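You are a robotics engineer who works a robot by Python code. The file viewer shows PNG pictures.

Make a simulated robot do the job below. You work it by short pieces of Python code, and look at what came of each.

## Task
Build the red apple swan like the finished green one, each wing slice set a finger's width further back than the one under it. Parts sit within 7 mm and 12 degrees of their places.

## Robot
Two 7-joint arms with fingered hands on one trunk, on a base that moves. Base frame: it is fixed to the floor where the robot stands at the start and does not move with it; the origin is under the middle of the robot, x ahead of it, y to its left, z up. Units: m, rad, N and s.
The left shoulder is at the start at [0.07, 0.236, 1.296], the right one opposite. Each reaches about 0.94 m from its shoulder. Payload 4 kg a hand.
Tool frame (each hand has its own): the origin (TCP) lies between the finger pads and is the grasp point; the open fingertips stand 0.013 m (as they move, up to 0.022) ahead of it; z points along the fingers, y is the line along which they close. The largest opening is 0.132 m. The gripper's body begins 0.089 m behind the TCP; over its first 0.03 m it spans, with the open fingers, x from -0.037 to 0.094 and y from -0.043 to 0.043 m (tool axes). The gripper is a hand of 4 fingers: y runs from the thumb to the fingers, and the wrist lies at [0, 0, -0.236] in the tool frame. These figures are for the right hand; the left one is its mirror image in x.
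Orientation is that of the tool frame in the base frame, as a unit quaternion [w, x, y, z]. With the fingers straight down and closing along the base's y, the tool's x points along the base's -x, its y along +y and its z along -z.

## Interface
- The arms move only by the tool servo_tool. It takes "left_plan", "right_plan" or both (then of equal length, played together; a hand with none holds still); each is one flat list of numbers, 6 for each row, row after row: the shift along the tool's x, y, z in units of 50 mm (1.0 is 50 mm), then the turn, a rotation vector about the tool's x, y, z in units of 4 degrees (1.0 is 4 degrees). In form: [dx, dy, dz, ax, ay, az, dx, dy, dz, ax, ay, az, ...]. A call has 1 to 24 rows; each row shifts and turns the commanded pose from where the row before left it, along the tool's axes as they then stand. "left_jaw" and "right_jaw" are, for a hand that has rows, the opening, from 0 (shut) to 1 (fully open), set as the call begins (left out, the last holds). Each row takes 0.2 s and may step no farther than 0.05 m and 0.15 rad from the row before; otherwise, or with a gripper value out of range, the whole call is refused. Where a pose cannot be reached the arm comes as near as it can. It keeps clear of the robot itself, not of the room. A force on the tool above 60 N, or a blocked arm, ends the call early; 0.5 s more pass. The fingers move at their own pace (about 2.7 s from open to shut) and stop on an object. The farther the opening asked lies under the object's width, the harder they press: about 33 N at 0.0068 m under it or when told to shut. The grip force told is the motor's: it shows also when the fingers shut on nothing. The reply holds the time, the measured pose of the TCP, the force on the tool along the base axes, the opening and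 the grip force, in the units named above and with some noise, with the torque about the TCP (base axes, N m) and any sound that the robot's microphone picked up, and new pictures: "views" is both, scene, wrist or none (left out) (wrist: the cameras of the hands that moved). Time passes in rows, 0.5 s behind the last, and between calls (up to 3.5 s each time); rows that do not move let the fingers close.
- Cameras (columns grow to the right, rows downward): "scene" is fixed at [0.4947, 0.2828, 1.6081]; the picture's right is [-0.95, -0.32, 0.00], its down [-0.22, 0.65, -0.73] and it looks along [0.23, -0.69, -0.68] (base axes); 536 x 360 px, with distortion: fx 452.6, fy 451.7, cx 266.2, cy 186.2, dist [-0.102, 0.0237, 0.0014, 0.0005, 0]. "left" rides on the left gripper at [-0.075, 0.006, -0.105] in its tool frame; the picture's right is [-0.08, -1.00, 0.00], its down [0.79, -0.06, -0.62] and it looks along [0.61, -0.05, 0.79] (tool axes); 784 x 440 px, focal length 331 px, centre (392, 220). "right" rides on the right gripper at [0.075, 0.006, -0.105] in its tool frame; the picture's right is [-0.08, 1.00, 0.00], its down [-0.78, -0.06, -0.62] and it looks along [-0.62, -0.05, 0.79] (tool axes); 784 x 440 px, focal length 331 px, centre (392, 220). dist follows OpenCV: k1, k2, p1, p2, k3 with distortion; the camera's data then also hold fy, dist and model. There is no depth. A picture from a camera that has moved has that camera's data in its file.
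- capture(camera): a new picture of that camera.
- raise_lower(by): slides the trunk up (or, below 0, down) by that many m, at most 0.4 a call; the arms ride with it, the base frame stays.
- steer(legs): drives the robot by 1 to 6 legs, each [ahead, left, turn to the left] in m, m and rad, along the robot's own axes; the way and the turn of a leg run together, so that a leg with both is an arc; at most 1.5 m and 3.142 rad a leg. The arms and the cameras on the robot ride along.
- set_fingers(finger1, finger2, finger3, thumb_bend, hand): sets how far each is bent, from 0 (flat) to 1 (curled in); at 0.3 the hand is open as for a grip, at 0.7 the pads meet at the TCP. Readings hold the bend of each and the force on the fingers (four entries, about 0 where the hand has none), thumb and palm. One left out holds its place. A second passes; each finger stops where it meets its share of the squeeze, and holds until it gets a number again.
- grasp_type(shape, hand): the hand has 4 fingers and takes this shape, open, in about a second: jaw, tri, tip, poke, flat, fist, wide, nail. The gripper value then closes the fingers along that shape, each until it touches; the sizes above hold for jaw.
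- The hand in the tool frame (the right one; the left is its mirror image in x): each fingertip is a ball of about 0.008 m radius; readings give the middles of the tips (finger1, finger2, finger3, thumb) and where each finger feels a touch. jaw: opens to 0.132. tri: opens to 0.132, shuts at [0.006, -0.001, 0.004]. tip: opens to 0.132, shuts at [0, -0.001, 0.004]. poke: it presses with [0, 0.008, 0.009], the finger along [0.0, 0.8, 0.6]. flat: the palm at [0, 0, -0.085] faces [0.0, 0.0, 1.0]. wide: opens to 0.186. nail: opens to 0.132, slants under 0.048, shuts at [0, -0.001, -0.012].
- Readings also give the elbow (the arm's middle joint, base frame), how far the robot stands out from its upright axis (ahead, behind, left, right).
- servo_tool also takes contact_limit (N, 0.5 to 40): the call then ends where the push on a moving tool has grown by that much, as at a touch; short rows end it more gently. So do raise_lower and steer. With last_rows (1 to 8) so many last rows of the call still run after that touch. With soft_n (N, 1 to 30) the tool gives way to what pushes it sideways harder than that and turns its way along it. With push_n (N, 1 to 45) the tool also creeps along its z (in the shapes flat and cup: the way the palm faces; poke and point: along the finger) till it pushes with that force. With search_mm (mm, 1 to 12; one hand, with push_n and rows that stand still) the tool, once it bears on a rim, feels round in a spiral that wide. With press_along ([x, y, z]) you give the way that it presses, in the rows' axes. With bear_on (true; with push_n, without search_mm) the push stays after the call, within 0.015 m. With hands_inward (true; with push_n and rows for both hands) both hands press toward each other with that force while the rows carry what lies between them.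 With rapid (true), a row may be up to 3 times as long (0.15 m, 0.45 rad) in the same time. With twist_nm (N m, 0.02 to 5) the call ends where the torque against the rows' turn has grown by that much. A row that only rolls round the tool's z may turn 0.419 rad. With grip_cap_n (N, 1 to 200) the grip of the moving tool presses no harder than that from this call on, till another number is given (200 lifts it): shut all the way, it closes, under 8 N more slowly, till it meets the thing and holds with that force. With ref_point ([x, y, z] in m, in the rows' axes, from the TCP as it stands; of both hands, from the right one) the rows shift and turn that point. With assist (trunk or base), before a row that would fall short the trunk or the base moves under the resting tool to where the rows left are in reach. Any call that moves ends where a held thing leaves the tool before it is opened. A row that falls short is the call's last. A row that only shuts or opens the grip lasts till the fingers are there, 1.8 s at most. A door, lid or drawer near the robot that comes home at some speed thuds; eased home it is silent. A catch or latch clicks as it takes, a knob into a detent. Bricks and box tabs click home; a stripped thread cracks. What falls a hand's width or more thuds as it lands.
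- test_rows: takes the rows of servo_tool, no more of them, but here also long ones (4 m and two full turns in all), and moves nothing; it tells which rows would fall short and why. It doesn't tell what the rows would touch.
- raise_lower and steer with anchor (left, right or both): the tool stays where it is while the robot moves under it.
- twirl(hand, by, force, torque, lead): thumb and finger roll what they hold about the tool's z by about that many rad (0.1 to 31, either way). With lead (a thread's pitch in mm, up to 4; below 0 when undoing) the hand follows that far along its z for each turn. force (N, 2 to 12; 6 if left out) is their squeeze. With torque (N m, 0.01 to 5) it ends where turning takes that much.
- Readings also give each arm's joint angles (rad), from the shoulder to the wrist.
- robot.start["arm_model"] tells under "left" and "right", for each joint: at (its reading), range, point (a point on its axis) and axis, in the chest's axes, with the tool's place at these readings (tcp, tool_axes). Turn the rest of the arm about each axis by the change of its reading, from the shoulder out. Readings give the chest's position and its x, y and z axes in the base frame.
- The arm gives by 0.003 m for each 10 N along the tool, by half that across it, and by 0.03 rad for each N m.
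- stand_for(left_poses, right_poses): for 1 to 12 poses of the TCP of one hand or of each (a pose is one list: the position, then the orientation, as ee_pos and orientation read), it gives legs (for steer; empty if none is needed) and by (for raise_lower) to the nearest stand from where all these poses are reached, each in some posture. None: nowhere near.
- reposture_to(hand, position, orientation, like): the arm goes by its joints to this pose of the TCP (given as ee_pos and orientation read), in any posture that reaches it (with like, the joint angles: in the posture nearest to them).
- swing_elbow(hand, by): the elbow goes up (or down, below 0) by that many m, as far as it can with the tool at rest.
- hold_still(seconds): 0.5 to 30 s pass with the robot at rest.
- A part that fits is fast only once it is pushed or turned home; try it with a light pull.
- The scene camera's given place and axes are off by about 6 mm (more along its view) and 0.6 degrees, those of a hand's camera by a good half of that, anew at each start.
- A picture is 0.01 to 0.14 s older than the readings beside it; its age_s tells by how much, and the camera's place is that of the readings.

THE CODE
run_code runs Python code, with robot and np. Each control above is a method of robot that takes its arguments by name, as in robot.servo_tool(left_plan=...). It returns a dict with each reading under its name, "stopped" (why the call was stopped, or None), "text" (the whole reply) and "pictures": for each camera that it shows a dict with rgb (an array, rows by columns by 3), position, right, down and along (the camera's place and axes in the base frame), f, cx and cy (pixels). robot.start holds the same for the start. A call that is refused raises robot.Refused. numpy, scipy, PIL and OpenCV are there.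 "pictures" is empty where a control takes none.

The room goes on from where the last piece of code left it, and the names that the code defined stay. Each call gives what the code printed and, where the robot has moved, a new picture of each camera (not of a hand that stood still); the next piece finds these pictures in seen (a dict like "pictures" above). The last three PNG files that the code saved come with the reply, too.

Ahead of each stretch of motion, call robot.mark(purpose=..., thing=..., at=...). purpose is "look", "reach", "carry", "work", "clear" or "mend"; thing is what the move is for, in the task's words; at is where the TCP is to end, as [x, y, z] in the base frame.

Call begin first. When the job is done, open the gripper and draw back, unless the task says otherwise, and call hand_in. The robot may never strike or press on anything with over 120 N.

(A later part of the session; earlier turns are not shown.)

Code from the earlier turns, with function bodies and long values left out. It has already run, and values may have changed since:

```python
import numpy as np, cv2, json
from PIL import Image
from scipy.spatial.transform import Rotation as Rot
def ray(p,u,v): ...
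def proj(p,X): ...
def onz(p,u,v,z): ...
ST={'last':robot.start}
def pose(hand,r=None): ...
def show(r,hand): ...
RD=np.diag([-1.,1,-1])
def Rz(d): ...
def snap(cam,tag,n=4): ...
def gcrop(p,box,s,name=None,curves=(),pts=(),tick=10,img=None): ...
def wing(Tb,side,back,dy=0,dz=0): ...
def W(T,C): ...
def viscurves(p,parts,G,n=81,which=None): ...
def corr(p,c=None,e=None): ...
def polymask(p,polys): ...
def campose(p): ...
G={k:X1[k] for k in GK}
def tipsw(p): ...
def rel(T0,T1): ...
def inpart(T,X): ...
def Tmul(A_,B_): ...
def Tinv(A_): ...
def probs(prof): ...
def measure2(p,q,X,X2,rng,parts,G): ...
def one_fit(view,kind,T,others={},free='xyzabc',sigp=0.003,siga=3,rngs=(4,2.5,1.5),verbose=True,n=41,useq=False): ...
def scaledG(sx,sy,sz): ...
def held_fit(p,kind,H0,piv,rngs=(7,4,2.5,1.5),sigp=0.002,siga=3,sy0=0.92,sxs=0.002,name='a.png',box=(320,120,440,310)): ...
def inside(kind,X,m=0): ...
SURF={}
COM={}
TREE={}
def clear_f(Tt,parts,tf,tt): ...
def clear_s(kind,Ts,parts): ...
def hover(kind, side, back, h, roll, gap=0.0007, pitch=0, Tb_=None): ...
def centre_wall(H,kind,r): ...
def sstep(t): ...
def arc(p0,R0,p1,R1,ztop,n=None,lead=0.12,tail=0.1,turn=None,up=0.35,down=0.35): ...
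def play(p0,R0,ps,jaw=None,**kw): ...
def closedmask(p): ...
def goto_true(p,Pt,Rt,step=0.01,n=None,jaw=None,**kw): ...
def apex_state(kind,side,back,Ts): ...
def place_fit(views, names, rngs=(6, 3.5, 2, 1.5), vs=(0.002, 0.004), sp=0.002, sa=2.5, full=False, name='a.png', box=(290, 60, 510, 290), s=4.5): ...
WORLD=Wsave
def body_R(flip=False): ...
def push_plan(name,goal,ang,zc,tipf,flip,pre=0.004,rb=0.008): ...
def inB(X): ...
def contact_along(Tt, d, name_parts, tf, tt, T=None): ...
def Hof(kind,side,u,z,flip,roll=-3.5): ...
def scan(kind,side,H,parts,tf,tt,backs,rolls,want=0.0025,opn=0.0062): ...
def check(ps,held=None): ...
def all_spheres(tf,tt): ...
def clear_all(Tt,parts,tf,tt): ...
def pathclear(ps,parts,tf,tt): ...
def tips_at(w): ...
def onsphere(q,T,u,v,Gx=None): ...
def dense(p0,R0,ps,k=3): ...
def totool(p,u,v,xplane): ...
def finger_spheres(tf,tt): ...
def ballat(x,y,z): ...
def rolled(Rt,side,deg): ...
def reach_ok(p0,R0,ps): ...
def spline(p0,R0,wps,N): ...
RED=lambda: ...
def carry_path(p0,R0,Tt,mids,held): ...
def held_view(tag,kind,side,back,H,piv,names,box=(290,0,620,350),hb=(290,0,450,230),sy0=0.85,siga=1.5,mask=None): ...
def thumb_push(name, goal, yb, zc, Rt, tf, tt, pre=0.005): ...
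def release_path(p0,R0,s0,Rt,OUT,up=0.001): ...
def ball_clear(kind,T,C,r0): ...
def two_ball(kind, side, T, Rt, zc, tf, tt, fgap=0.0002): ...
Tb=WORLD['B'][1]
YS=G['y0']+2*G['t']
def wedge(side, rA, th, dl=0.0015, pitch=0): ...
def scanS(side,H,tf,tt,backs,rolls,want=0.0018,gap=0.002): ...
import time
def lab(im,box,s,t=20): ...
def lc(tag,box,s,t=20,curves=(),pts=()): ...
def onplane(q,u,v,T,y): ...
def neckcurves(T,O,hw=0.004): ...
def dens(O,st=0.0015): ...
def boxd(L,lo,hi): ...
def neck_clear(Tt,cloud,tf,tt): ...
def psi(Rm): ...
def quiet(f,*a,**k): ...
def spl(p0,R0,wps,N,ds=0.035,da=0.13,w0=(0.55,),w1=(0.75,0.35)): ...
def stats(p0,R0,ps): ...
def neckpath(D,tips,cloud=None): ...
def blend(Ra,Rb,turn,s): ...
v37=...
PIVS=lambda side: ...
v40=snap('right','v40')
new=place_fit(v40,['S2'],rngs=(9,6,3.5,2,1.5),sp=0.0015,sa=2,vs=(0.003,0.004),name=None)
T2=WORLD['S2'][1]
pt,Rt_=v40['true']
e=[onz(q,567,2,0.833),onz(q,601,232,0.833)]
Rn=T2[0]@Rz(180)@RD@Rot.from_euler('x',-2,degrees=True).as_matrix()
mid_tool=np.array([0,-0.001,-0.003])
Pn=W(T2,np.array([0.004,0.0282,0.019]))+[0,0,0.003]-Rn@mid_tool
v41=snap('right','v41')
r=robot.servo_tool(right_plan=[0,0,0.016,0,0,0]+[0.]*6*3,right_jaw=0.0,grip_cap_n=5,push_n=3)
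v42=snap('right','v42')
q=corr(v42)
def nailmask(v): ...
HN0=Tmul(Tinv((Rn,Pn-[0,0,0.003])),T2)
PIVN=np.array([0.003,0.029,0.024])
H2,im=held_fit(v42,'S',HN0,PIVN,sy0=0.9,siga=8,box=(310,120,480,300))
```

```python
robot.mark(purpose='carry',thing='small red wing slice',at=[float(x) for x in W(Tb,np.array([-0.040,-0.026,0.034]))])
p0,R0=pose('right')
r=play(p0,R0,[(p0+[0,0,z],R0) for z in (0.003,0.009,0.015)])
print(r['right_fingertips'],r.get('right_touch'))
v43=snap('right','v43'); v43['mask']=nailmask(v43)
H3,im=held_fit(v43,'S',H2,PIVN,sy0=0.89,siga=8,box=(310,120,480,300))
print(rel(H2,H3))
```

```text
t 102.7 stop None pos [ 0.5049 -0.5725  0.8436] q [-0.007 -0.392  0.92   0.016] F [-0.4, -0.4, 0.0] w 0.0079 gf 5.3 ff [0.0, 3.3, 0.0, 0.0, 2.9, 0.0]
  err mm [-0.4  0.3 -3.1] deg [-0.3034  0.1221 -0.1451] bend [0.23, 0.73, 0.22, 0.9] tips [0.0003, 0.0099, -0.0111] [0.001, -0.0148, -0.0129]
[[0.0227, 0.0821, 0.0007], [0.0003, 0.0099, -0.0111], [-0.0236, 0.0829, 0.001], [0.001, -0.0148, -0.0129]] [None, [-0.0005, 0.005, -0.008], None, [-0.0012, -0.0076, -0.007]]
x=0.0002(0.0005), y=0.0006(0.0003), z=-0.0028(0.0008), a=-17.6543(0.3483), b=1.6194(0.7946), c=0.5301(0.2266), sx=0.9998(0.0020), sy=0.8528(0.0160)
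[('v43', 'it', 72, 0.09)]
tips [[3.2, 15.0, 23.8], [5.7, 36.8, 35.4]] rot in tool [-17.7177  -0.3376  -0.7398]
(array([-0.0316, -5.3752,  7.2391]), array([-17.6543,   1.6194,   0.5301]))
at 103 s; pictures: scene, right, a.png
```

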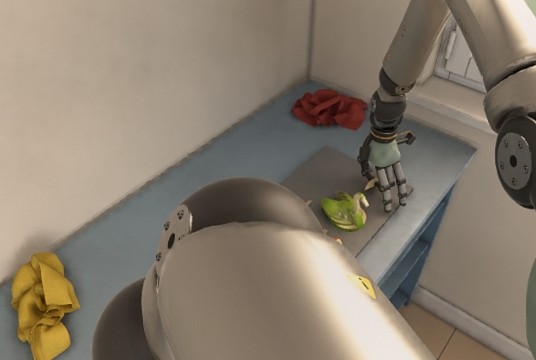

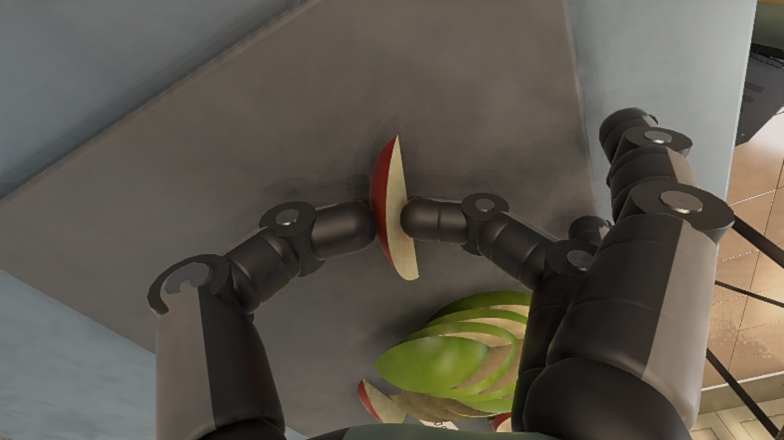

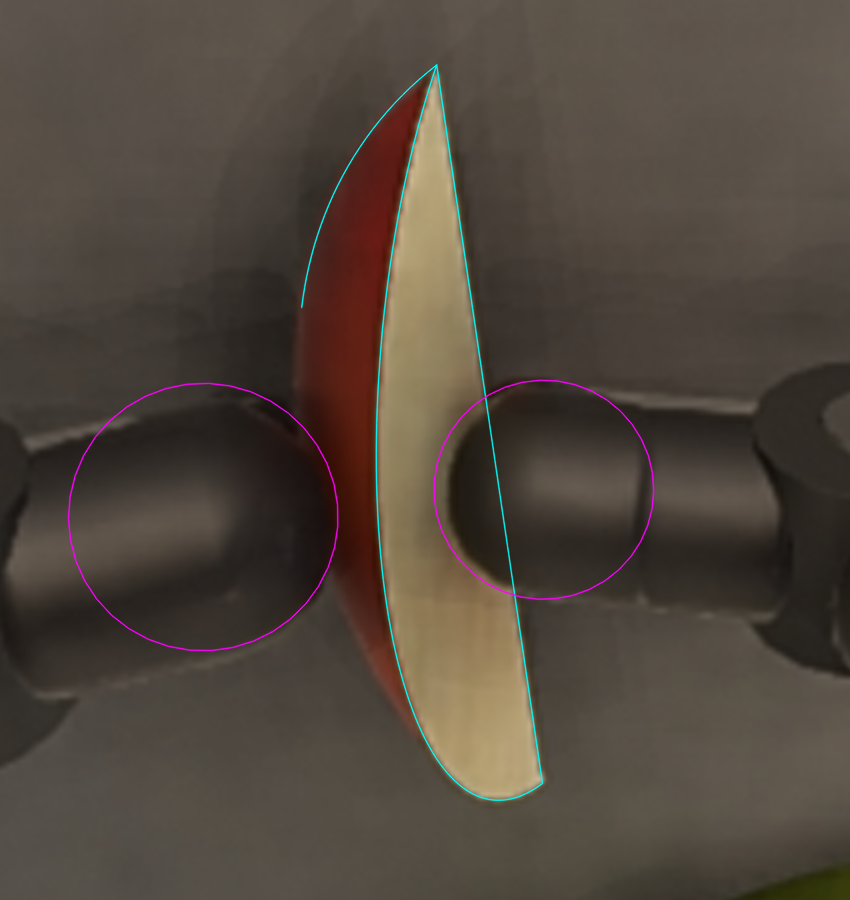

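```python
v44=snap('right','v44'); v44['mask']=nailmask(v44)
H4,im=held_fit(v44,'S',H3,PIVN,sy0=0.85,siga=8,box=(310,120,480,300),name=None); print('before hold',rel(H3,H4))
r=robot.hold_still(seconds=1.0); ST['last']=r; show(r,'right'); print(r['right_fingertips'],r.get('right_touch'))
v45=snap('right','v45'); v45['mask']=nailmask(v45)
H5,im=held_fit(v45,'S',H4,PIVN,sy0=0.85,siga=8,rngs=(10,7,4,2.5,1.5),box=(310,120,480,300))
print(rel(H4,H5))
```

```text
x=-0.0002(0.0005), y=0.0003(0.0005), z=-0.0004(0.0007), a=-0.1657(0.3488), b=0.3781(0.7692), c=0.1464(0.3341), sx=0.9999(0.0020), sy=0.8594(0.0159)
[('v44', 'it', 72, 0.11)]
tips [[3.4, 14.7, 24.1], [5.8, 36.5, 35.8]] rot in tool [-0.197  -0.3911  0.0085]
before hold (array([-0.3272,  0.1763, -0.2995]), array([-0.1657,  0.3781,  0.1464]))
t 103.7 stop None pos [ 0.505  -0.5727  0.8434] q [-0.007 -0.392  0.92   0.016] F [0.3, 0.1, -0.3] w 0.0077 gf 4.7 ff [0.0, 3.7, 0.0, 0.1, 3.3, 0.0]
[[0.0227, 0.0821, 0.0007], [0.0003, 0.0099, -0.0111], [-0.0231, 0.0815, 0.0022], [0.001, -0.0148, -0.0129]] [None, [-0.0003, 0.0047, -0.0077], None, [-0.0012, -0.0084, -0.0065]]
x=-0.0001(0.0005), y=-0.0001(0.0005), z=-0.0002(0.0007), a=-0.4295(0.3558), b=0.1821(0.7612), c=0.1596(0.3357), sx=1.0000(0.0020), sy=0.8436(0.0179)
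[('v45', 'it', 71, 0.09)]
tips [[3.4, 14.8, 24.2], [5.9, 36.4, 36.1]] rot in tool [-0.4409 -0.1978 -0.0977]
(array([-0.0567, -0.2454,  0.0169]), array([-0.4295,  0.1821,  0.1596]))
at 104 s; pictures: scene, a.png
```

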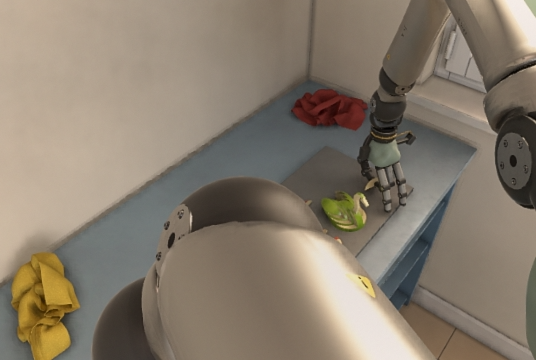

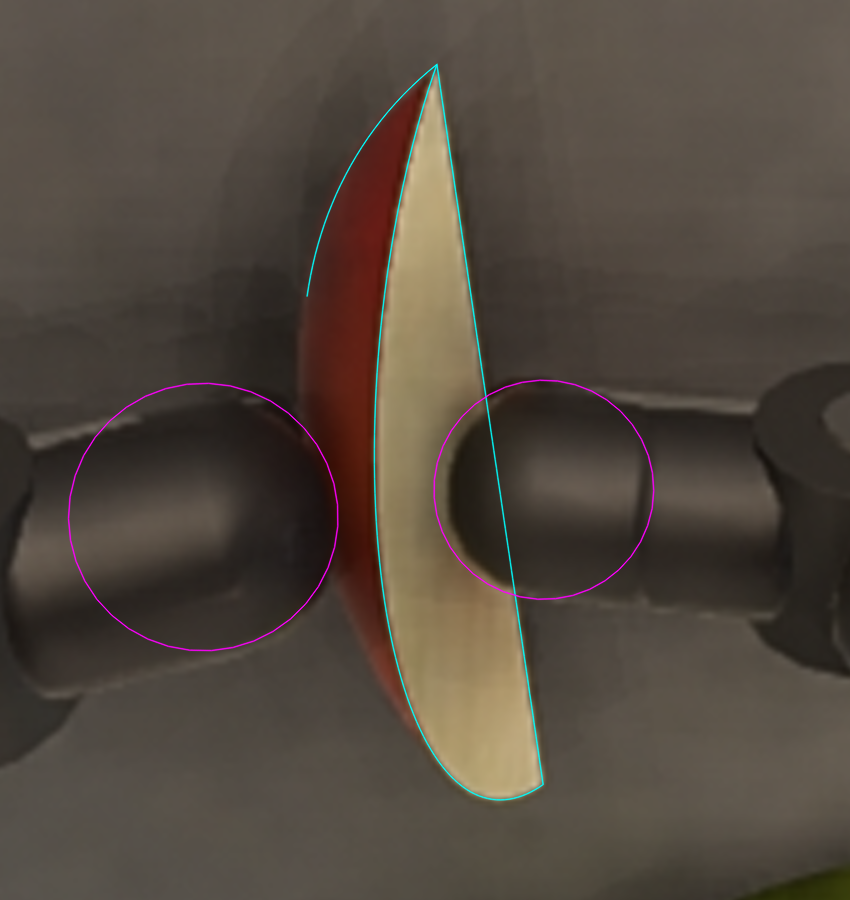

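```python
q=corr(v45); Pc,Rc=campose(v45)
def ontoolx(q,u,v,x,Pc,Rc):
    o,d=ray(q,u,v); ol=(o-Pc)@Rc; dl=d@Rc; return (ol+dl*(x-ol[0])/dl[0])*1000
Image.fromarray(lab(gcrop(v45,(130,150,640,340),2.6),(130,150,640,340),2.6)).save('a.png')
for nm,(u,v_),x in (('fdip',(484,203),0.009),('fpip',(578,258),0.0105),('tip',(287,216),0.011),('tmcp',(187,274),0.0125)): print(nm,ontoolx(q,u,v_,x,Pc,Rc))
q37=corr(v37); P7,R7=campose(v37)
for nm,(u,v_),x in (('fdip',(474,194),0.009),('fpip',(544,253),0.0105),('tip',(318,207),0.011),('tmcp',(228,264),0.0125)): print('tipshape',nm,ontoolx(q37,u,v_,x,P7,R7))
print(Rot.from_matrix((T2[0]@Rz(180)@RD).T@T2[0]).inv()*Rot.identity(), 'slice in tool',np.degrees((Rot.from_matrix(H5[0])*Rot.from_matrix((Rz(180)@RD).T).inv()).as_rotvec()))
print('apex',W(H5,[0,YS,0.019])*1e3,'rim',W(H5,[0,0.0388,0.019])*1e3,'top',W(H5,[0,YS,0.0385])*1e3)
```

```text
fdip [  9.      31.6683 -16.1654]
fpip [ 10.5     49.6795 -44.8711]
tip [ 11.     -33.9617 -19.6767]
tmcp [ 12.5    -54.5962 -45.3894]
tipshape fdip [  9.      29.4279 -10.5371]
tipshape fpip [ 10.5     41.8263 -42.4127]
tipshape tip [ 11.     -24.273  -15.5823]
tipshape tmcp [ 12.5    -44.399  -42.3653]
Rotation.from_matrix(array([[ 1., -0.,  0.],
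                            [-0., -1.,  0.],
                            [-0.,  0., -1.]])) slice in tool [-24.2769  -2.5685  -5.1392]
apex [-3.652   8.0128 -4.6004] rim [-5.5049 -9.4628  3.2639] top [ -3.17    -0.0295 -22.3582]
at 104 s; pictures: a.png
```

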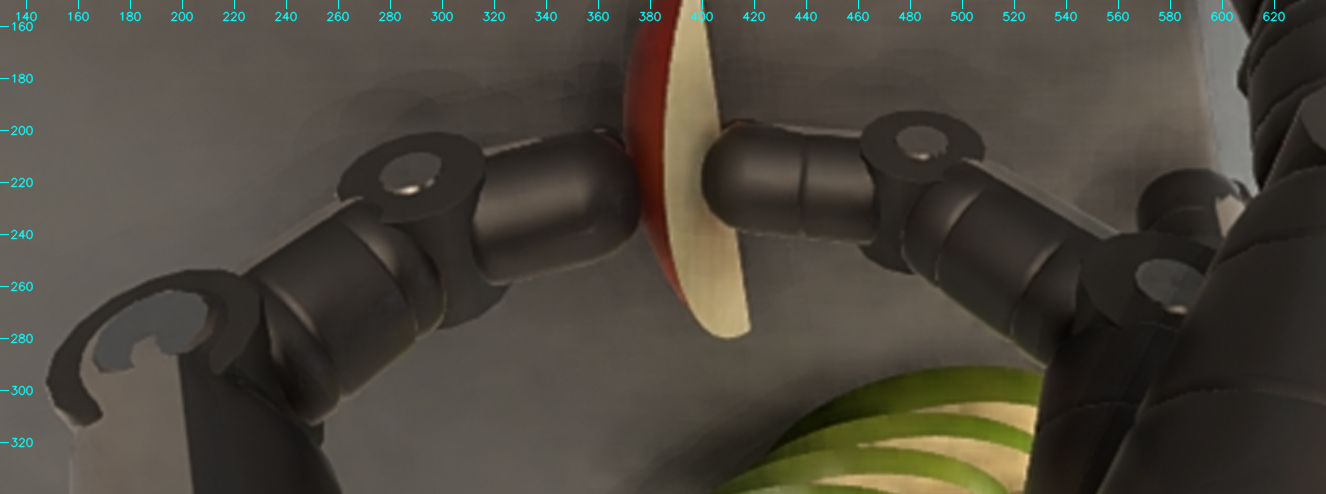

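```python
def nail_spheres(tf,tt,dw=0.0):
    tf=np.array(tf,float)+[0,dw/2,0]; tt=np.array(tt,float)-[0,dw/2,0]; out=[]
    for tip,r0,dip,pip,ne in ((tf,0.008,np.array([0,0.0218,-0.0051]),np.array([0,0.0398,-0.0338]),np.array([0,-0.005,0.008])),(tt,0.0099,np.array([0,-0.0192,-0.0068]),np.array([0,-0.0398,-0.0325]),np.array([0,0.0068,0.0088]))):
        for s in np.linspace(0,1,9): out.append((tip+dip*s,r0+0.0008*s))
        out.append((tip+dip,r0+0.003))
        for s in np.linspace(0,1,6): out.append((tip+dip+(pip-dip)*s,r0+0.002))
        for sx in (-0.004,0,0.004):
            for s in (0,0.5,1): out.append((tip+ne+[sx,0,0]+dip*0.45*s*[1,1,0.5],0.0009))
    for sx in (1,-1):
        for s in np.linspace(0,1,8): out.append((np.array([sx*0.023,0.078,0.004])*(1-s)+np.array([sx*0.023,0.05,-0.08])*s,0.0115))
    return np.array([o[0] for o in out]),np.array([o[1] for o in out])
def clear_n(Tt,parts,sph):
    C,rr=sph; Cw=W(Tt,C); best=(1,None)
    for n_,(k,T) in parts.items():
        L=(Cw-T[1])@T[0]
        if np.linalg.norm(L,axis=1).min()>0.09: continue
        d=TREE[k].query(L)[0]; d=np.where(inside(k,L)<0,-d,d)-rr; i=d.argmin()
        if d[i]<best[0]: best=(round(float(d[i])*1000,1)/1000,n_+':%d'%i)
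    return best
tips=ST['last']['right_fingertips']; SP0=nail_spheres(tips[1],tips[3]); SP1=nail_spheres(tips[1],tips[3],0.010)
def scanN(side,H,back,roll,gap,want=0.002,pitch=0,pr=True):
    for h in np.arange(0.005,0.04,0.0005):
        Ts=hover('S',side,back,h,roll,gap=gap,pitch=pitch); Tt=Tmul(Ts,Tinv(H))
        c1=clear_n(Tt,RED(),SP0); c2=clear_n(Tt,RED(),SP1)
        if min(c1[0],c2[0])>=want and clear_s('S',Ts,RED())>0.0005: break
    X=W(Ts,SURF['S'][::5]); seat=wing(Tb,side,back)
    if pr: print('back %.1f roll %d gap %.1f h %.1f comfall %.1f comy %.1f lowest %.1f'%(back*1e3,roll,gap*1e3,h*1e3,(W(Ts,COM['S'])-W(seat,COM['S']))[2]*1e3,inpart(seat,W(Ts,COM['S']))[0,1],(X[:,2].min()-seat[1][2]-G['z0']-2*G['tz'])*1e3),c1,c2)
    return h
for back in (0.038,0.041):
    for roll in (5,15,25,35):
        for gap in (0.002,0.004): scanN(-1,H5,back,roll,gap)
import os; print(os.cpu_count())
try:
    import numba; print('numba')
except Exception as e: print(e)
```

```text
back 38.0 roll 5 gap 2.0 h 39.5 comfall 38.9 comy 28.2 lowest 37.8 (-0.0039, 'Mn:58') (-0.0039, 'Mn:58')
back 38.0 roll 5 gap 4.0 h 39.5 comfall 38.9 comy 30.2 lowest 37.8 (-0.0036, 'Mn:58') (-0.0036, 'Mn:58')
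back 38.0 roll 15 gap 2.0 h 34.0 comfall 32.2 comy 29.1 lowest 29.0 (0.0023, 'Mn:58') (0.0023, 'Mn:58')
back 38.0 roll 15 gap 4.0 h 34.5 comfall 32.7 comy 31.1 lowest 29.5 (0.0023, 'Mn:58') (0.0023, 'Mn:58')
back 38.0 roll 25 gap 2.0 h 24.0 comfall 20.8 comy 29.8 lowest 15.8 (0.0026, 'Mf:18') (0.0021000000000000003, 'Mf:17')
back 38.0 roll 25 gap 4.0 h 24.0 comfall 20.8 comy 31.8 lowest 15.8 (0.0026, 'Mf:18') (0.0021000000000000003, 'Mf:17')
back 38.0 roll 35 gap 2.0 h 23.0 comfall 18.3 comy 30.2 lowest 11.8 (0.0025, 'Mf:17') (0.002, 'Mf:16')
back 38.0 roll 35 gap 4.0 h 23.0 comfall 18.3 comy 32.2 lowest 11.8 (0.0028, 'Mf:18') (0.0022, 'Mf:17')
back 41.0 roll 5 gap 2.0 h 39.5 comfall 38.9 comy 28.2 lowest 37.8 (-0.0039, 'Mn:58') (-0.0039, 'Mn:58')
back 41.0 roll 5 gap 4.0 h 39.5 comfall 38.9 comy 30.2 lowest 37.8 (-0.0035, 'Mn:58') (-0.0035, 'Mn:58')
back 41.0 roll 15 gap 2.0 h 34.0 comfall 32.2 comy 29.1 lowest 29.0 (0.0022, 'Mn:58') (0.0022, 'Mn:58')
back 41.0 roll 15 gap 4.0 h 34.5 comfall 32.7 comy 31.1 lowest 29.5 (0.0023, 'Mn:58') (0.0023, 'Mn:58')
back 41.0 roll 25 gap 2.0 h 23.0 comfall 19.8 comy 29.8 lowest 14.8 (0.0025, 'Mf:18') (0.0021000000000000003, 'Mf:17')
back 41.0 roll 25 gap 4.0 h 23.0 comfall 19.8 comy 31.8 lowest 14.8 (0.0026, 'Mf:18') (0.0021000000000000003, 'Mf:17')
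back 41.0 roll 35 gap 2.0 h 22.0 comfall 17.3 comy 30.2 lowest 10.8 (0.0025, 'Mf:17') (0.002, 'Mf:16')
back 41.0 roll 35 gap 4.0 h 22.0 comfall 17.3 comy 32.2 lowest 10.8 (0.0028, 'Mf:18') (0.0022, 'Mf:17')
2
No module named 'numba'
at 104 s; pictures: none, as the robot has not moved
```

```python
def sim2d(N,tilt,gap,h,opn=0.010,vopen=0.05,seed=0,vh=(0,0),Tend=0.75,trace=False,roll0=24.,yrim=17.0,hwall=17.5):
    # mm, g, s; x = outward, y = up; origin: inner corner of the middle slice
    rng=np.random.default_rng(seed); bc=lambda a:np.broadcast_to(np.array(a,float),(N,)).copy()
    tilt=np.radians(bc(tilt)); gap=bc(gap); h=bc(h); opn=bc(opn)*1e3
    a=np.radians(np.linspace(26.1,63.1,7)); poly=np.vstack([[0,0],np.stack([43.2*np.cos(a)-19.5,43.2*np.sin(a)-19],1)]); poly[1,1]=0; poly[-1,0]=0
    com=np.array([6.2,6.2]); poly=poly-com; E=np.roll(poly,-1,0)-poly; EL=(E**2).sum(1); En=np.stack([E[:,1],-E[:,0]],1)/np.sqrt(EL)[:,None]
    m=7.5; I=m*5.8**2; g=9810.
    muf=rng.uniform(0.42,0.55,N); mum=rng.uniform(0.25,0.7,N); k=1.1e6*rng.uniform(0.8,1.3,N)
    rot=lambda th,v:np.stack([np.cos(th)*v[...,0]-np.sin(th)*v[...,1],np.sin(th)*v[...,0]+np.cos(th)*v[...,1]],-1)
    th=-(np.radians(roll0)+tilt); apex=np.stack([gap,h],1); pos=apex+rot(th,np.tile(com,(N,1)))
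    # tool points relative to the apex (outward, up)
    nf=np.stack([rng.uniform(4.2,6.2,N),-rng.uniform(7.6,8.4,N)],1); nt=np.stack([-rng.uniform(6,7.8,N),-rng.uniform(8.4,9.2,N)],1)
    F0=np.array([-1.9,6.5])+rng.normal(0,0.4,(N,2)); T0=F0+np.array([24.7,1.8])
    sph=np.stack([F0,F0+nf,F0+nf-[1.5,0],F0+nf-[3,0],T0,T0+nt,T0+nt+[1.5,0]],1); rad=np.array([8,.6,.6,.6,9.7,.6,.6]); sg=np.array([-1,-1,-1,-1,1,1,1.])
    S0=apex[:,None]+rot(-tilt[:,None],sph); dirn=rot(-tilt,np.tile([1.,0],(N,1)))
    corn=np.tile(np.array([[yrim,0],[0,hwall]]),(N,1,1)); corn[:,0,0]+=rng.normal(0,0.7,N)
    rad=np.r_[rad,0,0]; nv=len(poly); mu=np.concatenate([np.tile(muf[:,None],(1,7)),np.tile(mum[:,None],(1,2+2*nv))],1)
    vel=np.zeros((N,2)); om=np.zeros(N); ft=np.zeros((N,9+2*nv)); dt=2e-4; t0=0.12; tr=[]; held=None; thmin=np.zeros(N); vh=np.array(vh,float)*1e3
    for it in range(int(Tend/dt)):
        t=it*dt; o=np.minimum(opn,max(0,t-t0)*vopen*1e3); ov=np.where((t>t0)&(o<opn),vopen*1e3,0)
        C=np.concatenate([S0+sg[None,:,None]*dirn[:,None]*o[:,None,None]/2+vh*max(0,t-t0),corn],1); Cv=np.concatenate([sg[None,:,None]*dirn[:,None]*ov[:,None,None]/2+vh*(t>t0),corn*0],1)
        L=rot(-th[:,None],C-pos[:,None]); D=L[:,:,None]-poly; s=np.clip((D*E).sum(-1)/EL,0,1); dv=D-s[...,None]*E; dd=np.sqrt((dv**2).sum(-1))+1e-9
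        pl=(D*En).sum(-1); ins=pl.max(-1)<0; j=dd.argmin(-1); dmin=np.take_along_axis(dd,j[...,None],-1)[...,0]; no=np.take_along_axis(dv,j[...,None,None],2)[:,:,0]/dmin[...,None]
        no=np.where(ins[...,None],-no,no); sd=np.where(ins,-dmin,dmin); pen=rad-sd; n=-rot(th[:,None],no); cp=C+n*(rad-pen/2)[...,None]
        for grp in ((1,2,3),(5,6)):
            gi=list(grp); pm=pen[:,gi].max(1,keepdims=True); pen[:,gi]=np.where(pen[:,gi]>=pm,pen[:,gi],-1)
        Vx=pos[:,None]+rot(th[:,None],poly[None]); p1=np.where((Vx[...,0]<corn[:,0,0:1])&(Vx[...,1]>-4)&(corn[:,0,0:1]-Vx[...,0]>-Vx[...,1]*0.7),-Vx[...,1],-1); p2=np.where((Vx[...,1]<hwall)&(Vx[...,0]>-4)&(hwall-Vx[...,1]>-Vx[...,0]*0.7),-Vx[...,0],-1)
        pen=np.concatenate([pen,p1,p2],1); n=np.concatenate([n,np.tile([0,1.],(N,nv,1)),np.tile([1.,0],(N,nv,1))],1); cp=np.concatenate([cp,Vx,Vx],1); Cv=np.concatenate([Cv,Vx*0,Vx*0],1)
        r_=cp-pos[:,None]; vr=vel[:,None]+om[:,None,None]*np.stack([-r_[...,1],r_[...,0]],-1)-Cv; tg=np.stack([-n[...,1],n[...,0]],-1)
        vn=(vr*n).sum(-1); vt=(vr*tg).sum(-1); c=1.2*np.sqrt(k*m)[:,None]
        fn=np.where(pen>0,np.maximum(0,k[:,None]*pen-c*vn),0); lim=mu*fn; ft=np.clip(ft-6*k[:,None]*vt*dt,-lim,lim); ftt=np.clip(ft-0.4*c*vt,-lim,lim)
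        Fo=fn[...,None]*n+ftt[...,None]*tg; vel+=(Fo.sum(1)/m-[0,g])*dt; om+=(r_[...,0]*Fo[...,1]-r_[...,1]*Fo[...,0]).sum(1)/I*dt; pos+=vel*dt; th+=om*dt
        lost=pos[:,1]<-12; vel[lost]=0; om[lost]=0; thmin=np.minimum(thmin,np.where(lost,0,th))
        if held is None and t>=t0-dt: held=(-np.degrees(th+tilt),fn[:,:7].copy()/1e6)
        if trace and it%50==0: tr.append(np.c_[pos,-np.degrees(th)].copy())
    ap=pos+rot(th,np.tile(-com,(N,1))); ok=(np.abs(np.degrees(th))<4)&(np.abs(ap[:,1])<1.5)
    return dict(ok=ok,gap=ap[:,0],th=-np.degrees(th),thmax=-np.degrees(thmin),held=held,tr=np.array(tr),lost=lost)
t=time.time(); o=sim2d(24,0,2,24,trace=True,Tend=0.6); print(time.time()-t)
print('held roll',o['held'][0].round(0)); print(o['held'][1][:6].round(1)); print(o['ok'].mean(),o['gap'].round(1),o['th'].round(0),o['thmax'].round(0)); print(o['tr'][10:45,0].round(1))
```

```text
4.845245599746704
held roll [24. 25. 30. 28. 23. 23. 23. 23. 24. 23. 23. 27. 24. 25. 23. 22. 25. 24.
 25. 24. 28. 24. 24. 22.]
[[3.1 0.8 0.  0.  1.5 1.2 0. ]
 [3.8 1.4 0.  0.  2.2 2.2 0. ]
 [4.  1.4 0.  0.  1.5 2.1 0. ]
 [3.  0.8 0.  0.  1.4 1.4 0. ]
 [4.4 1.3 0.  0.  2.1 1.5 0. ]
 [3.2 0.6 0.  0.  1.6 1.2 0. ]]
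0.041666666666666664 [42.1  3.1 43.2 42.8 41.9  3.6  3.5 -0.  39.2 41.7 42.3  4.2 -0.  43.2
 42.5  4.4 -0.4 41.7  3.   3.9  5.6  2.9  3.5  4.8] [249.  76. 236. 235. 238.  78.  74.  40. 247. 241. 246.  73.  47. 239.
 237.  74.  71. 234.  71.  77.  -0.  74.  74.  78.] [249.  76. 235. 235. 238.  79.  74.  54. 247. 240. 246.  74.  56. 238.
 237.  74.  71. 234.  72.  77.  39.  74.  74.  78.]
[[ 10.4  27.   23.9]
 [ 10.4  27.   23.9]
 [ 10.4  27.   23.9]
 [ 10.5  26.9  23.5]
 [ 10.6  26.9  23. ]
 [ 10.7  26.8  22.7]
 [ 10.7  26.7  22.4]
 [ 10.9  26.5  22.8]
 [ 11.1  25.9  27.1]
 [ 11.3  25.4  31.8]
 [ 11.3  25.4  32.4]
 [ 11.4  25.2  33.9]
 [ 11.5  24.5  38.7]
 [ 11.4  23.2  46. ]
 [ 11.1  22.5  50.7]
 [ 10.8  21.9  54.5]
 [ 10.5  21.3  58.5]
 [ 10.1  20.9  61.6]
 [  9.8  20.4  64.2]
 [  9.6  19.5  67.5]
 [  9.4  17.8  71.1]
 [  9.2  15.   74.7]
 [  9.6  13.9  77.2]
 [ 10.3  14.   80.2]
 [ 11.2  13.6  84. ]
 [ 12.4  13.1  88.9]
 [ 13.8  12.4  95.2]
 [ 15.5  11.3 103.3]
 [ 17.3   9.5 113.4]
 [ 19.3   7.3 127.9]
 [ 21.9   6.2 148.6]
 [ 24.4   4.2 169.7]
 [ 27.    1.3 190.7]
 [ 29.5  -2.7 211.8]
 [ 32.1  -7.6 232.9]]
at 104 s; pictures: none, as the robot has not moved
```

```python
def summ(o,labels,n):
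    for i,l in enumerate(labels):
        s=slice(i*n,(i+1)*n); ok=o['ok'][s]; print(l,'ok %.2f'%ok.mean(),'lost %.2f'%o['lost'][s].mean(),'gap',np.round(np.median(o['gap'][s][ok]),1) if ok.any() else '-','thmax med',np.median(o['thmax'][s]).round(0))
n=12; cases=[(-20,2,30),(-10,2,26),(0,0.5,24),(10,0.5,23),(20,0.5,22),(30,0.5,20),(0,-3,26),(10,-3,25),(20,-3,24),(20,-6,25)]
A=np.repeat(np.array(cases,float),n,0)
t=time.time(); o=sim2d(len(A),A[:,0],A[:,1],A[:,2],opn=0.02,Tend=0.8); summ(o,cases,n); print(time.time()-t)
o=sim2d(len(A),A[:,0],A[:,1],A[:,2],opn=0.02,vopen=0.13,Tend=0.6); summ(o,cases,n)
```

```text
(-20, 2, 30) ok 0.08 lost 0.92 gap 6.9 thmax med 269.0
(-10, 2, 26) ok 0.08 lost 0.92 gap 6.1 thmax med 252.0
(0, 0.5, 24) ok 0.08 lost 0.75 gap 3.5 thmax med 250.0
(10, 0.5, 23) ok 0.08 lost 0.00 gap 2.5 thmax med 84.0
(20, 0.5, 22) ok 0.00 lost 0.00 gap - thmax med 89.0
(30, 0.5, 20) ok 0.00 lost 0.00 gap - thmax med 88.0
(0, -3, 26) ok 0.00 lost 0.67 gap - thmax med 234.0
(10, -3, 25) ok 0.17 lost 0.00 gap 5.9 thmax med 67.0
(20, -3, 24) ok 0.00 lost 0.00 gap - thmax med 72.0
(20, -6, 25) ok 0.00 lost 0.00 gap - thmax med 68.0
14.589684009552002
(-20, 2, 30) ok 0.17 lost 0.83 gap 4.7 thmax med 205.0
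(-10, 2, 26) ok 0.33 lost 0.42 gap 6.8 thmax med 57.0
(0, 0.5, 24) ok 0.33 lost 0.08 gap 1.4 thmax med 57.0
(10, 0.5, 23) ok 0.08 lost 0.00 gap 3.8 thmax med 56.0
(20, 0.5, 22) ok 0.00 lost 0.00 gap - thmax med 62.0
(30, 0.5, 20) ok 0.00 lost 0.00 gap - thmax med 83.0
(0, -3, 26) ok 0.00 lost 0.75 gap - thmax med 237.0
(10, -3, 25) ok 0.17 lost 0.00 gap 0.8 thmax med 71.0
(20, -3, 24) ok 0.00 lost 0.00 gap - thmax med 75.0
(20, -6, 25) ok 0.00 lost 0.00 gap - thmax med 67.0
at 104 s; pictures: none, as the robot has not moved
```

```python
a_=np.radians(np.linspace(26.1,63.1,11)); POLY=np.vstack([[0,0],np.stack([43.2*np.cos(a_)-19.5,43.2*np.sin(a_)-19],1)]); POLY[1,1]=0; POLY[-1,0]=0; POLY=POLY-6.2
rot2=lambda th,v:np.stack([np.cos(th)*v[...,0]-np.sin(th)*v[...,1],np.sin(th)*v[...,0]+np.cos(th)*v[...,1]],-1)
def sdS(L):
    # signed distance and outward normal of the slice's section; L relative to its centre of mass
    P=L+6.2; Q=P+[19.5,19.]; R_=np.sqrt((Q**2).sum(-1))+1e-9
    cand=[np.stack([np.clip(P[...,0],0,19.3),P[...,1]*0],-1),np.stack([P[...,0]*0,np.clip(P[...,1],0,19.55)],-1)]
    an=np.clip(np.arctan2(Q[...,1],Q[...,0]),np.radians(26.1),np.radians(63.15)); cand.append(np.stack([43.2*np.cos(an)-19.5,43.2*np.sin(an)-19],-1))
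    dv=np.stack([P-c for c in cand],-2); dd=np.sqrt((dv**2).sum(-1))+1e-9; j=dd.argmin(-1); d=np.take_along_axis(dd,j[...,None],-1)[...,0]; n=np.take_along_axis(dv,j[...,None,None],-2)[...,0,:]/d[...,None]
    ins=(P[...,0]>0)&(P[...,1]>0)&(R_<43.2); return np.where(ins,-d,d),np.where(ins[...,None],-n,n)
def run2d(st,T,hand,env,mode,dt=2e-4,tr=None):
    # st: state dict; hand(t)->(pos N x2, tilt N); mode: ('close',F) or ('open',by)
    N=len(st['th']); m=7.5; I=m*5.8**2; k=st['k']; nv=len(POLY); sg=st['sg']; ns=len(sg); rad=np.r_[st['rad'],0,0]; c=1.2*np.sqrt(k*m)[:,None]
    mu=np.concatenate([np.tile(st['muf'][:,None],(1,ns)),np.tile(st['mum'][:,None],(1,2+2*nv))],1); ft=st.get('ft',np.zeros((N,ns+2+2*nv)))
    pos,th,vel,om,w=st['pos'],st['th'],st['vel'],st['om'],st['w']; w0=w.copy(); Cp=None; Fm=st.get('Fm',np.zeros(N)); thmin=th.copy()
    corn=np.zeros((N,2,2)); corn[:,0,0]=env['rim']; corn[:,1,1]=env['hwall']; hw=corn[:,1,1:2]; rim=corn[:,0,0:1]; wall=env.get('wall',1)
    for it in range(int(T/dt)):
        t=it*dt; hp,tl=hand(t)
        if mode[0]=='close': w=np.maximum(w+np.clip((Fm-mode[1])*12,-25,25)*dt,-6)
        else: w=np.minimum(w0+mode[1],w+mode[2]*dt)
        Sp=st['sph'].copy(); Sp[...,0]+=sg*w[:,None]/2; C=np.concatenate([hp[:,None]+rot2(-tl[:,None],Sp),corn+([0,0] if wall else [0,-100])],1); Cv=(C-Cp)/dt if Cp is not None else C*0; Cp=C
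        sd,no=sdS(rot2(-th[:,None],C-pos[:,None])); pen=rad-sd; n=-rot2(th[:,None],no); cp=C+n*(rad-pen/2)[...,None]
        for gi in st['grp']:
            pm=pen[:,gi].max(1,keepdims=True); pen[:,gi]=np.where(pen[:,gi]>=pm,pen[:,gi],-1)
        Vx=pos[:,None]+rot2(th[:,None],POLY[None]); p1=np.where((Vx[...,0]<rim)&(Vx[...,1]>-4)&(rim-Vx[...,0]>-Vx[...,1]*0.7),-Vx[...,1],-1); p2=np.where((Vx[...,1]<hw)&(Vx[...,0]>-4)&(hw-Vx[...,1]>-Vx[...,0]*0.7)&bool(wall),-Vx[...,0],-1)
        pen=np.concatenate([pen,p1*2,p2*2],1); n=np.concatenate([n,np.tile([0,1.],(N,nv,1)),np.tile([1.,0],(N,nv,1))],1); cp=np.concatenate([cp,Vx,Vx],1); Cv=np.concatenate([Cv,Vx*0,Vx*0],1)
        r_=cp-pos[:,None]; vr=vel[:,None]+om[:,None,None]*np.stack([-r_[...,1],r_[...,0]],-1)-Cv; tg=np.stack([-n[...,1],n[...,0]],-1); vn=(vr*n).sum(-1); vt=(vr*tg).sum(-1)
        fn=np.where(pen>0,np.maximum(0,k[:,None]*pen-c*vn),0); lim=mu*fn; ft=np.clip(ft-6*k[:,None]*vt*dt,-lim,lim); ftt=np.clip(ft-0.4*c*vt,-lim,lim)
        Fo=fn[...,None]*n+ftt[...,None]*tg; vel=vel+(Fo.sum(1)/m-[0,9810.])*dt; om=om+(r_[...,0]*Fo[...,1]-r_[...,1]*Fo[...,0]).sum(1)/I*dt; pos=pos+vel*dt; th=th+om*dt
        Fx=rot2(tl[:,None],Fo[:,:ns])[...,0]; Fm=Fm+(-(Fx*sg).sum(1)/2e6-Fm)*dt/0.01
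        lost=pos[:,1]<-12; vel[lost]=0; om[lost]=0; thmin=np.minimum(thmin,np.where(lost,0,th))
        if tr is not None and it%100==0: tr.append(np.c_[pos,-np.degrees(th),w,Fm])
    st=dict(st); st.update(pos=pos,th=th,vel=vel,om=om,w=w,ft=ft,Fm=Fm,lost=lost,thmax=-np.degrees(thmin),hp=hp,tl=tl,fn=fn[:,:ns]/1e6)
    st['apex']=pos+rot2(th,np.tile([-6.2,-6.2],(N,1))); st['fin']=rot2(-th,C[:,0]-st['apex']); st['thu']=rot2(-th,C[:,st['it']]-st['apex'])
    return st
def mkst(N,shape,muf,rng,w=20.):
    # hand origin: on the line between the tips, at the finger's height
    if shape=='tip': sph=np.tile(np.array([[-8.,0],[9.7,1.7]]),(N,1,1)); rad=[8,9.7]; sg=[-1,1]; grp=[]; it=1
    else:
        nf=np.stack([rng.uniform(4.2,6.2,N),-rng.uniform(7.,7.6,N)],1); nt=np.stack([-rng.uniform(6,7.2,N),-rng.uniform(8.4,9.0,N)],1); F0=np.tile([-8.,0],(N,1)); T0=np.tile([9.7,1.8],(N,1))
        sph=np.stack([F0,F0+nf,F0+nf-[1.5,0],F0+nf-[3,0],T0,T0+nt,T0+nt+[1.5,0]],1); rad=[8,.6,.6,.6,9.7,.6,.6]; sg=[-1]*4+[1]*3; grp=[[1,2,3],[5,6]]; it=4
    return dict(sph=sph,rad=np.array(rad),sg=np.array(sg,float),grp=grp,it=it,muf=np.broadcast_to(muf,(N,)).astype(float),mum=rng.uniform(0.3,0.6,N),k=np.full(N,1.1e6),pos=np.tile([6.2,6.2],(N,1)),th=np.zeros(N),vel=np.zeros((N,2)),om=np.zeros(N),w=np.full(N,w))
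BOARD=dict(rim=500,hwall=0,wall=0); rng=np.random.default_rng(1)
mus=np.array([0.2,0.25,0.3,0.35,0.4,0.45,0.5,0.6,0.8]); N=len(mus)
def pick(shape,mus,hz,tilt,F,w=19.):
    N=len(mus); st=mkst(N,shape,mus,rng,w); hp=np.stack([np.full(N,8.5),np.broadcast_to(hz,(N,))],1); tl=np.radians(np.broadcast_to(tilt,(N,)).astype(float))
    s1=run2d(st,0.8,lambda t:(hp,tl),BOARD,('close',F)); s2=run2d(s1,0.9,lambda t:(hp+[0,min(t*25,15)],tl),BOARD,('close',F)); return s1,s2
t=time.time()
for shape,hz,tilt in (('nail',9.,2),('tip',8.2,0)):
    s1,s2=pick(shape,mus,hz,tilt,3.3); print(shape,time.time()-t)
    for i,mu_ in enumerate(mus): print('mu',mu_,'board: roll %.0f w %.1f'%(-np.degrees(s1['th'][i]),s1['w'][i]),'| lifted: F %.1f roll %.0f w %.1f'%(s2['Fm'][i],-np.degrees(s2['th'][i]),s2['w'][i]),'finger',s2['fin'][i].round(1),'thumb',s2['thu'][i].round(1),'com z %.1f'%s2['pos'][i,1])
```

```text
nail 10.692253589630127
mu 0.2 board: roll 6 w 10.4 | lifted: F 3.1 roll 18 w -1.0 finger [-6.3 18.1] thumb [ 9.3 24.4] com z 9.1
mu 0.25 board: roll 3 w 10.9 | lifted: F 3.2 roll 19 w -0.2 finger [-6.8 17.3] thumb [ 9.5 24.3] com z 9.5
mu 0.3 board: roll 4 w 10.5 | lifted: F 3.2 roll 22 w 0.2 finger [-6.2 16.3] thumb [ 9.9 24.2] com z 10.2
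mu 0.35 board: roll 2 w 11.0 | lifted: F 3.2 roll 21 w 0.6 finger [-6.9 16.3] thumb [ 9.8 24. ] com z 10.1
mu 0.4 board: roll 2 w 10.5 | lifted: F 3.3 roll 22 w 7.8 finger [-6.4  7.1] thumb [17.  17.5] com z 18.9
mu 0.45 board: roll 2 w 11.0 | lifted: F 3.3 roll 22 w 8.3 finger [-6.5  7. ] thumb [17.3 17.6] com z 18.9
mu 0.5 board: roll 2 w 11.5 | lifted: F 3.3 roll 18 w 9.1 finger [-6.7  7.4] thumb [18.5 16.5] com z 19.3
mu 0.6 board: roll 2 w 11.1 | lifted: F 3.3 roll 18 w 8.6 finger [-6.2  7.5] thumb [18.6 16.3] com z 19.4
mu 0.8 board: roll 1 w 11.4 | lifted: F 3.3 roll 12 w 9.4 finger [-6.   8.2] thumb [20.5 14.5] com z 20.0
tip 19.257875204086304
mu 0.2 board: roll 2 w 8.0 | lifted: F 2.9 roll 18 w -3.7 finger [-5.1 17.5] thumb [ 7.7 23.3] com z 9.0
mu 0.25 board: roll 2 w 8.1 | lifted: F 2.9 roll 18 w -3.4 finger [-5.2 17.3] thumb [ 7.9 23.2] com z 9.2
mu 0.3 board: roll 2 w 8.3 | lifted: F 2.9 roll 19 w -3.0 finger [-5.3 16.7] thumb [ 8.1 23.1] com z 9.5
mu 0.35 board: roll 2 w 8.4 | lifted: F 3.0 roll 21 w -2.5 finger [-5.3 16. ] thumb [ 8.4 23. ] com z 9.9
mu 0.4 board: roll 2 w 8.5 | lifted: F 3.0 roll 22 w -2.0 finger [-5.4 15.5] thumb [ 8.5 22.9] com z 10.3
mu 0.45 board: roll 2 w 8.6 | lifted: F 3.3 roll 18 w 6.3 finger [-5.2  6.2] thumb [17.  15.4] com z 19.6
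mu 0.5 board: roll 1 w 8.7 | lifted: F 3.3 roll 17 w 6.4 finger [-5.1  6.4] thumb [17.4 15. ] com z 19.7
mu 0.6 board: roll 1 w 8.9 | lifted: F 3.3 roll 14 w 6.8 finger [-5.1  6.6] thumb [18.2 14.3] com z 20.0
mu 0.8 board: roll 1 w 9.2 | lifted: F 3.3 roll 9 w 7.6 finger [-5.   7.2] thumb [19.8 12.7] com z 20.5
at 104 s; pictures: none, as the robot has not moved
```

```python
vz=snap('right','vz',12)
def enh(im,g=0.55): return (255*(im/255.)**g).astype(np.uint8)
b=(350,178,450,248)
Image.fromarray(np.vstack([enh(lc(vz,b,9,10)),enh(lc(v42,b,9,10))])).save('a.png')
b=(320,178,470,250)
Image.fromarray(enh(lc(v40,b,9,10))).save('b.png')
lz=snap('left','lz',10); Image.fromarray(enh(lc(lz,(660,280,784,370),10,10),0.8)).save('c.png')
```

```text
at 104 s; pictures: a.png, b.png, c.png
```

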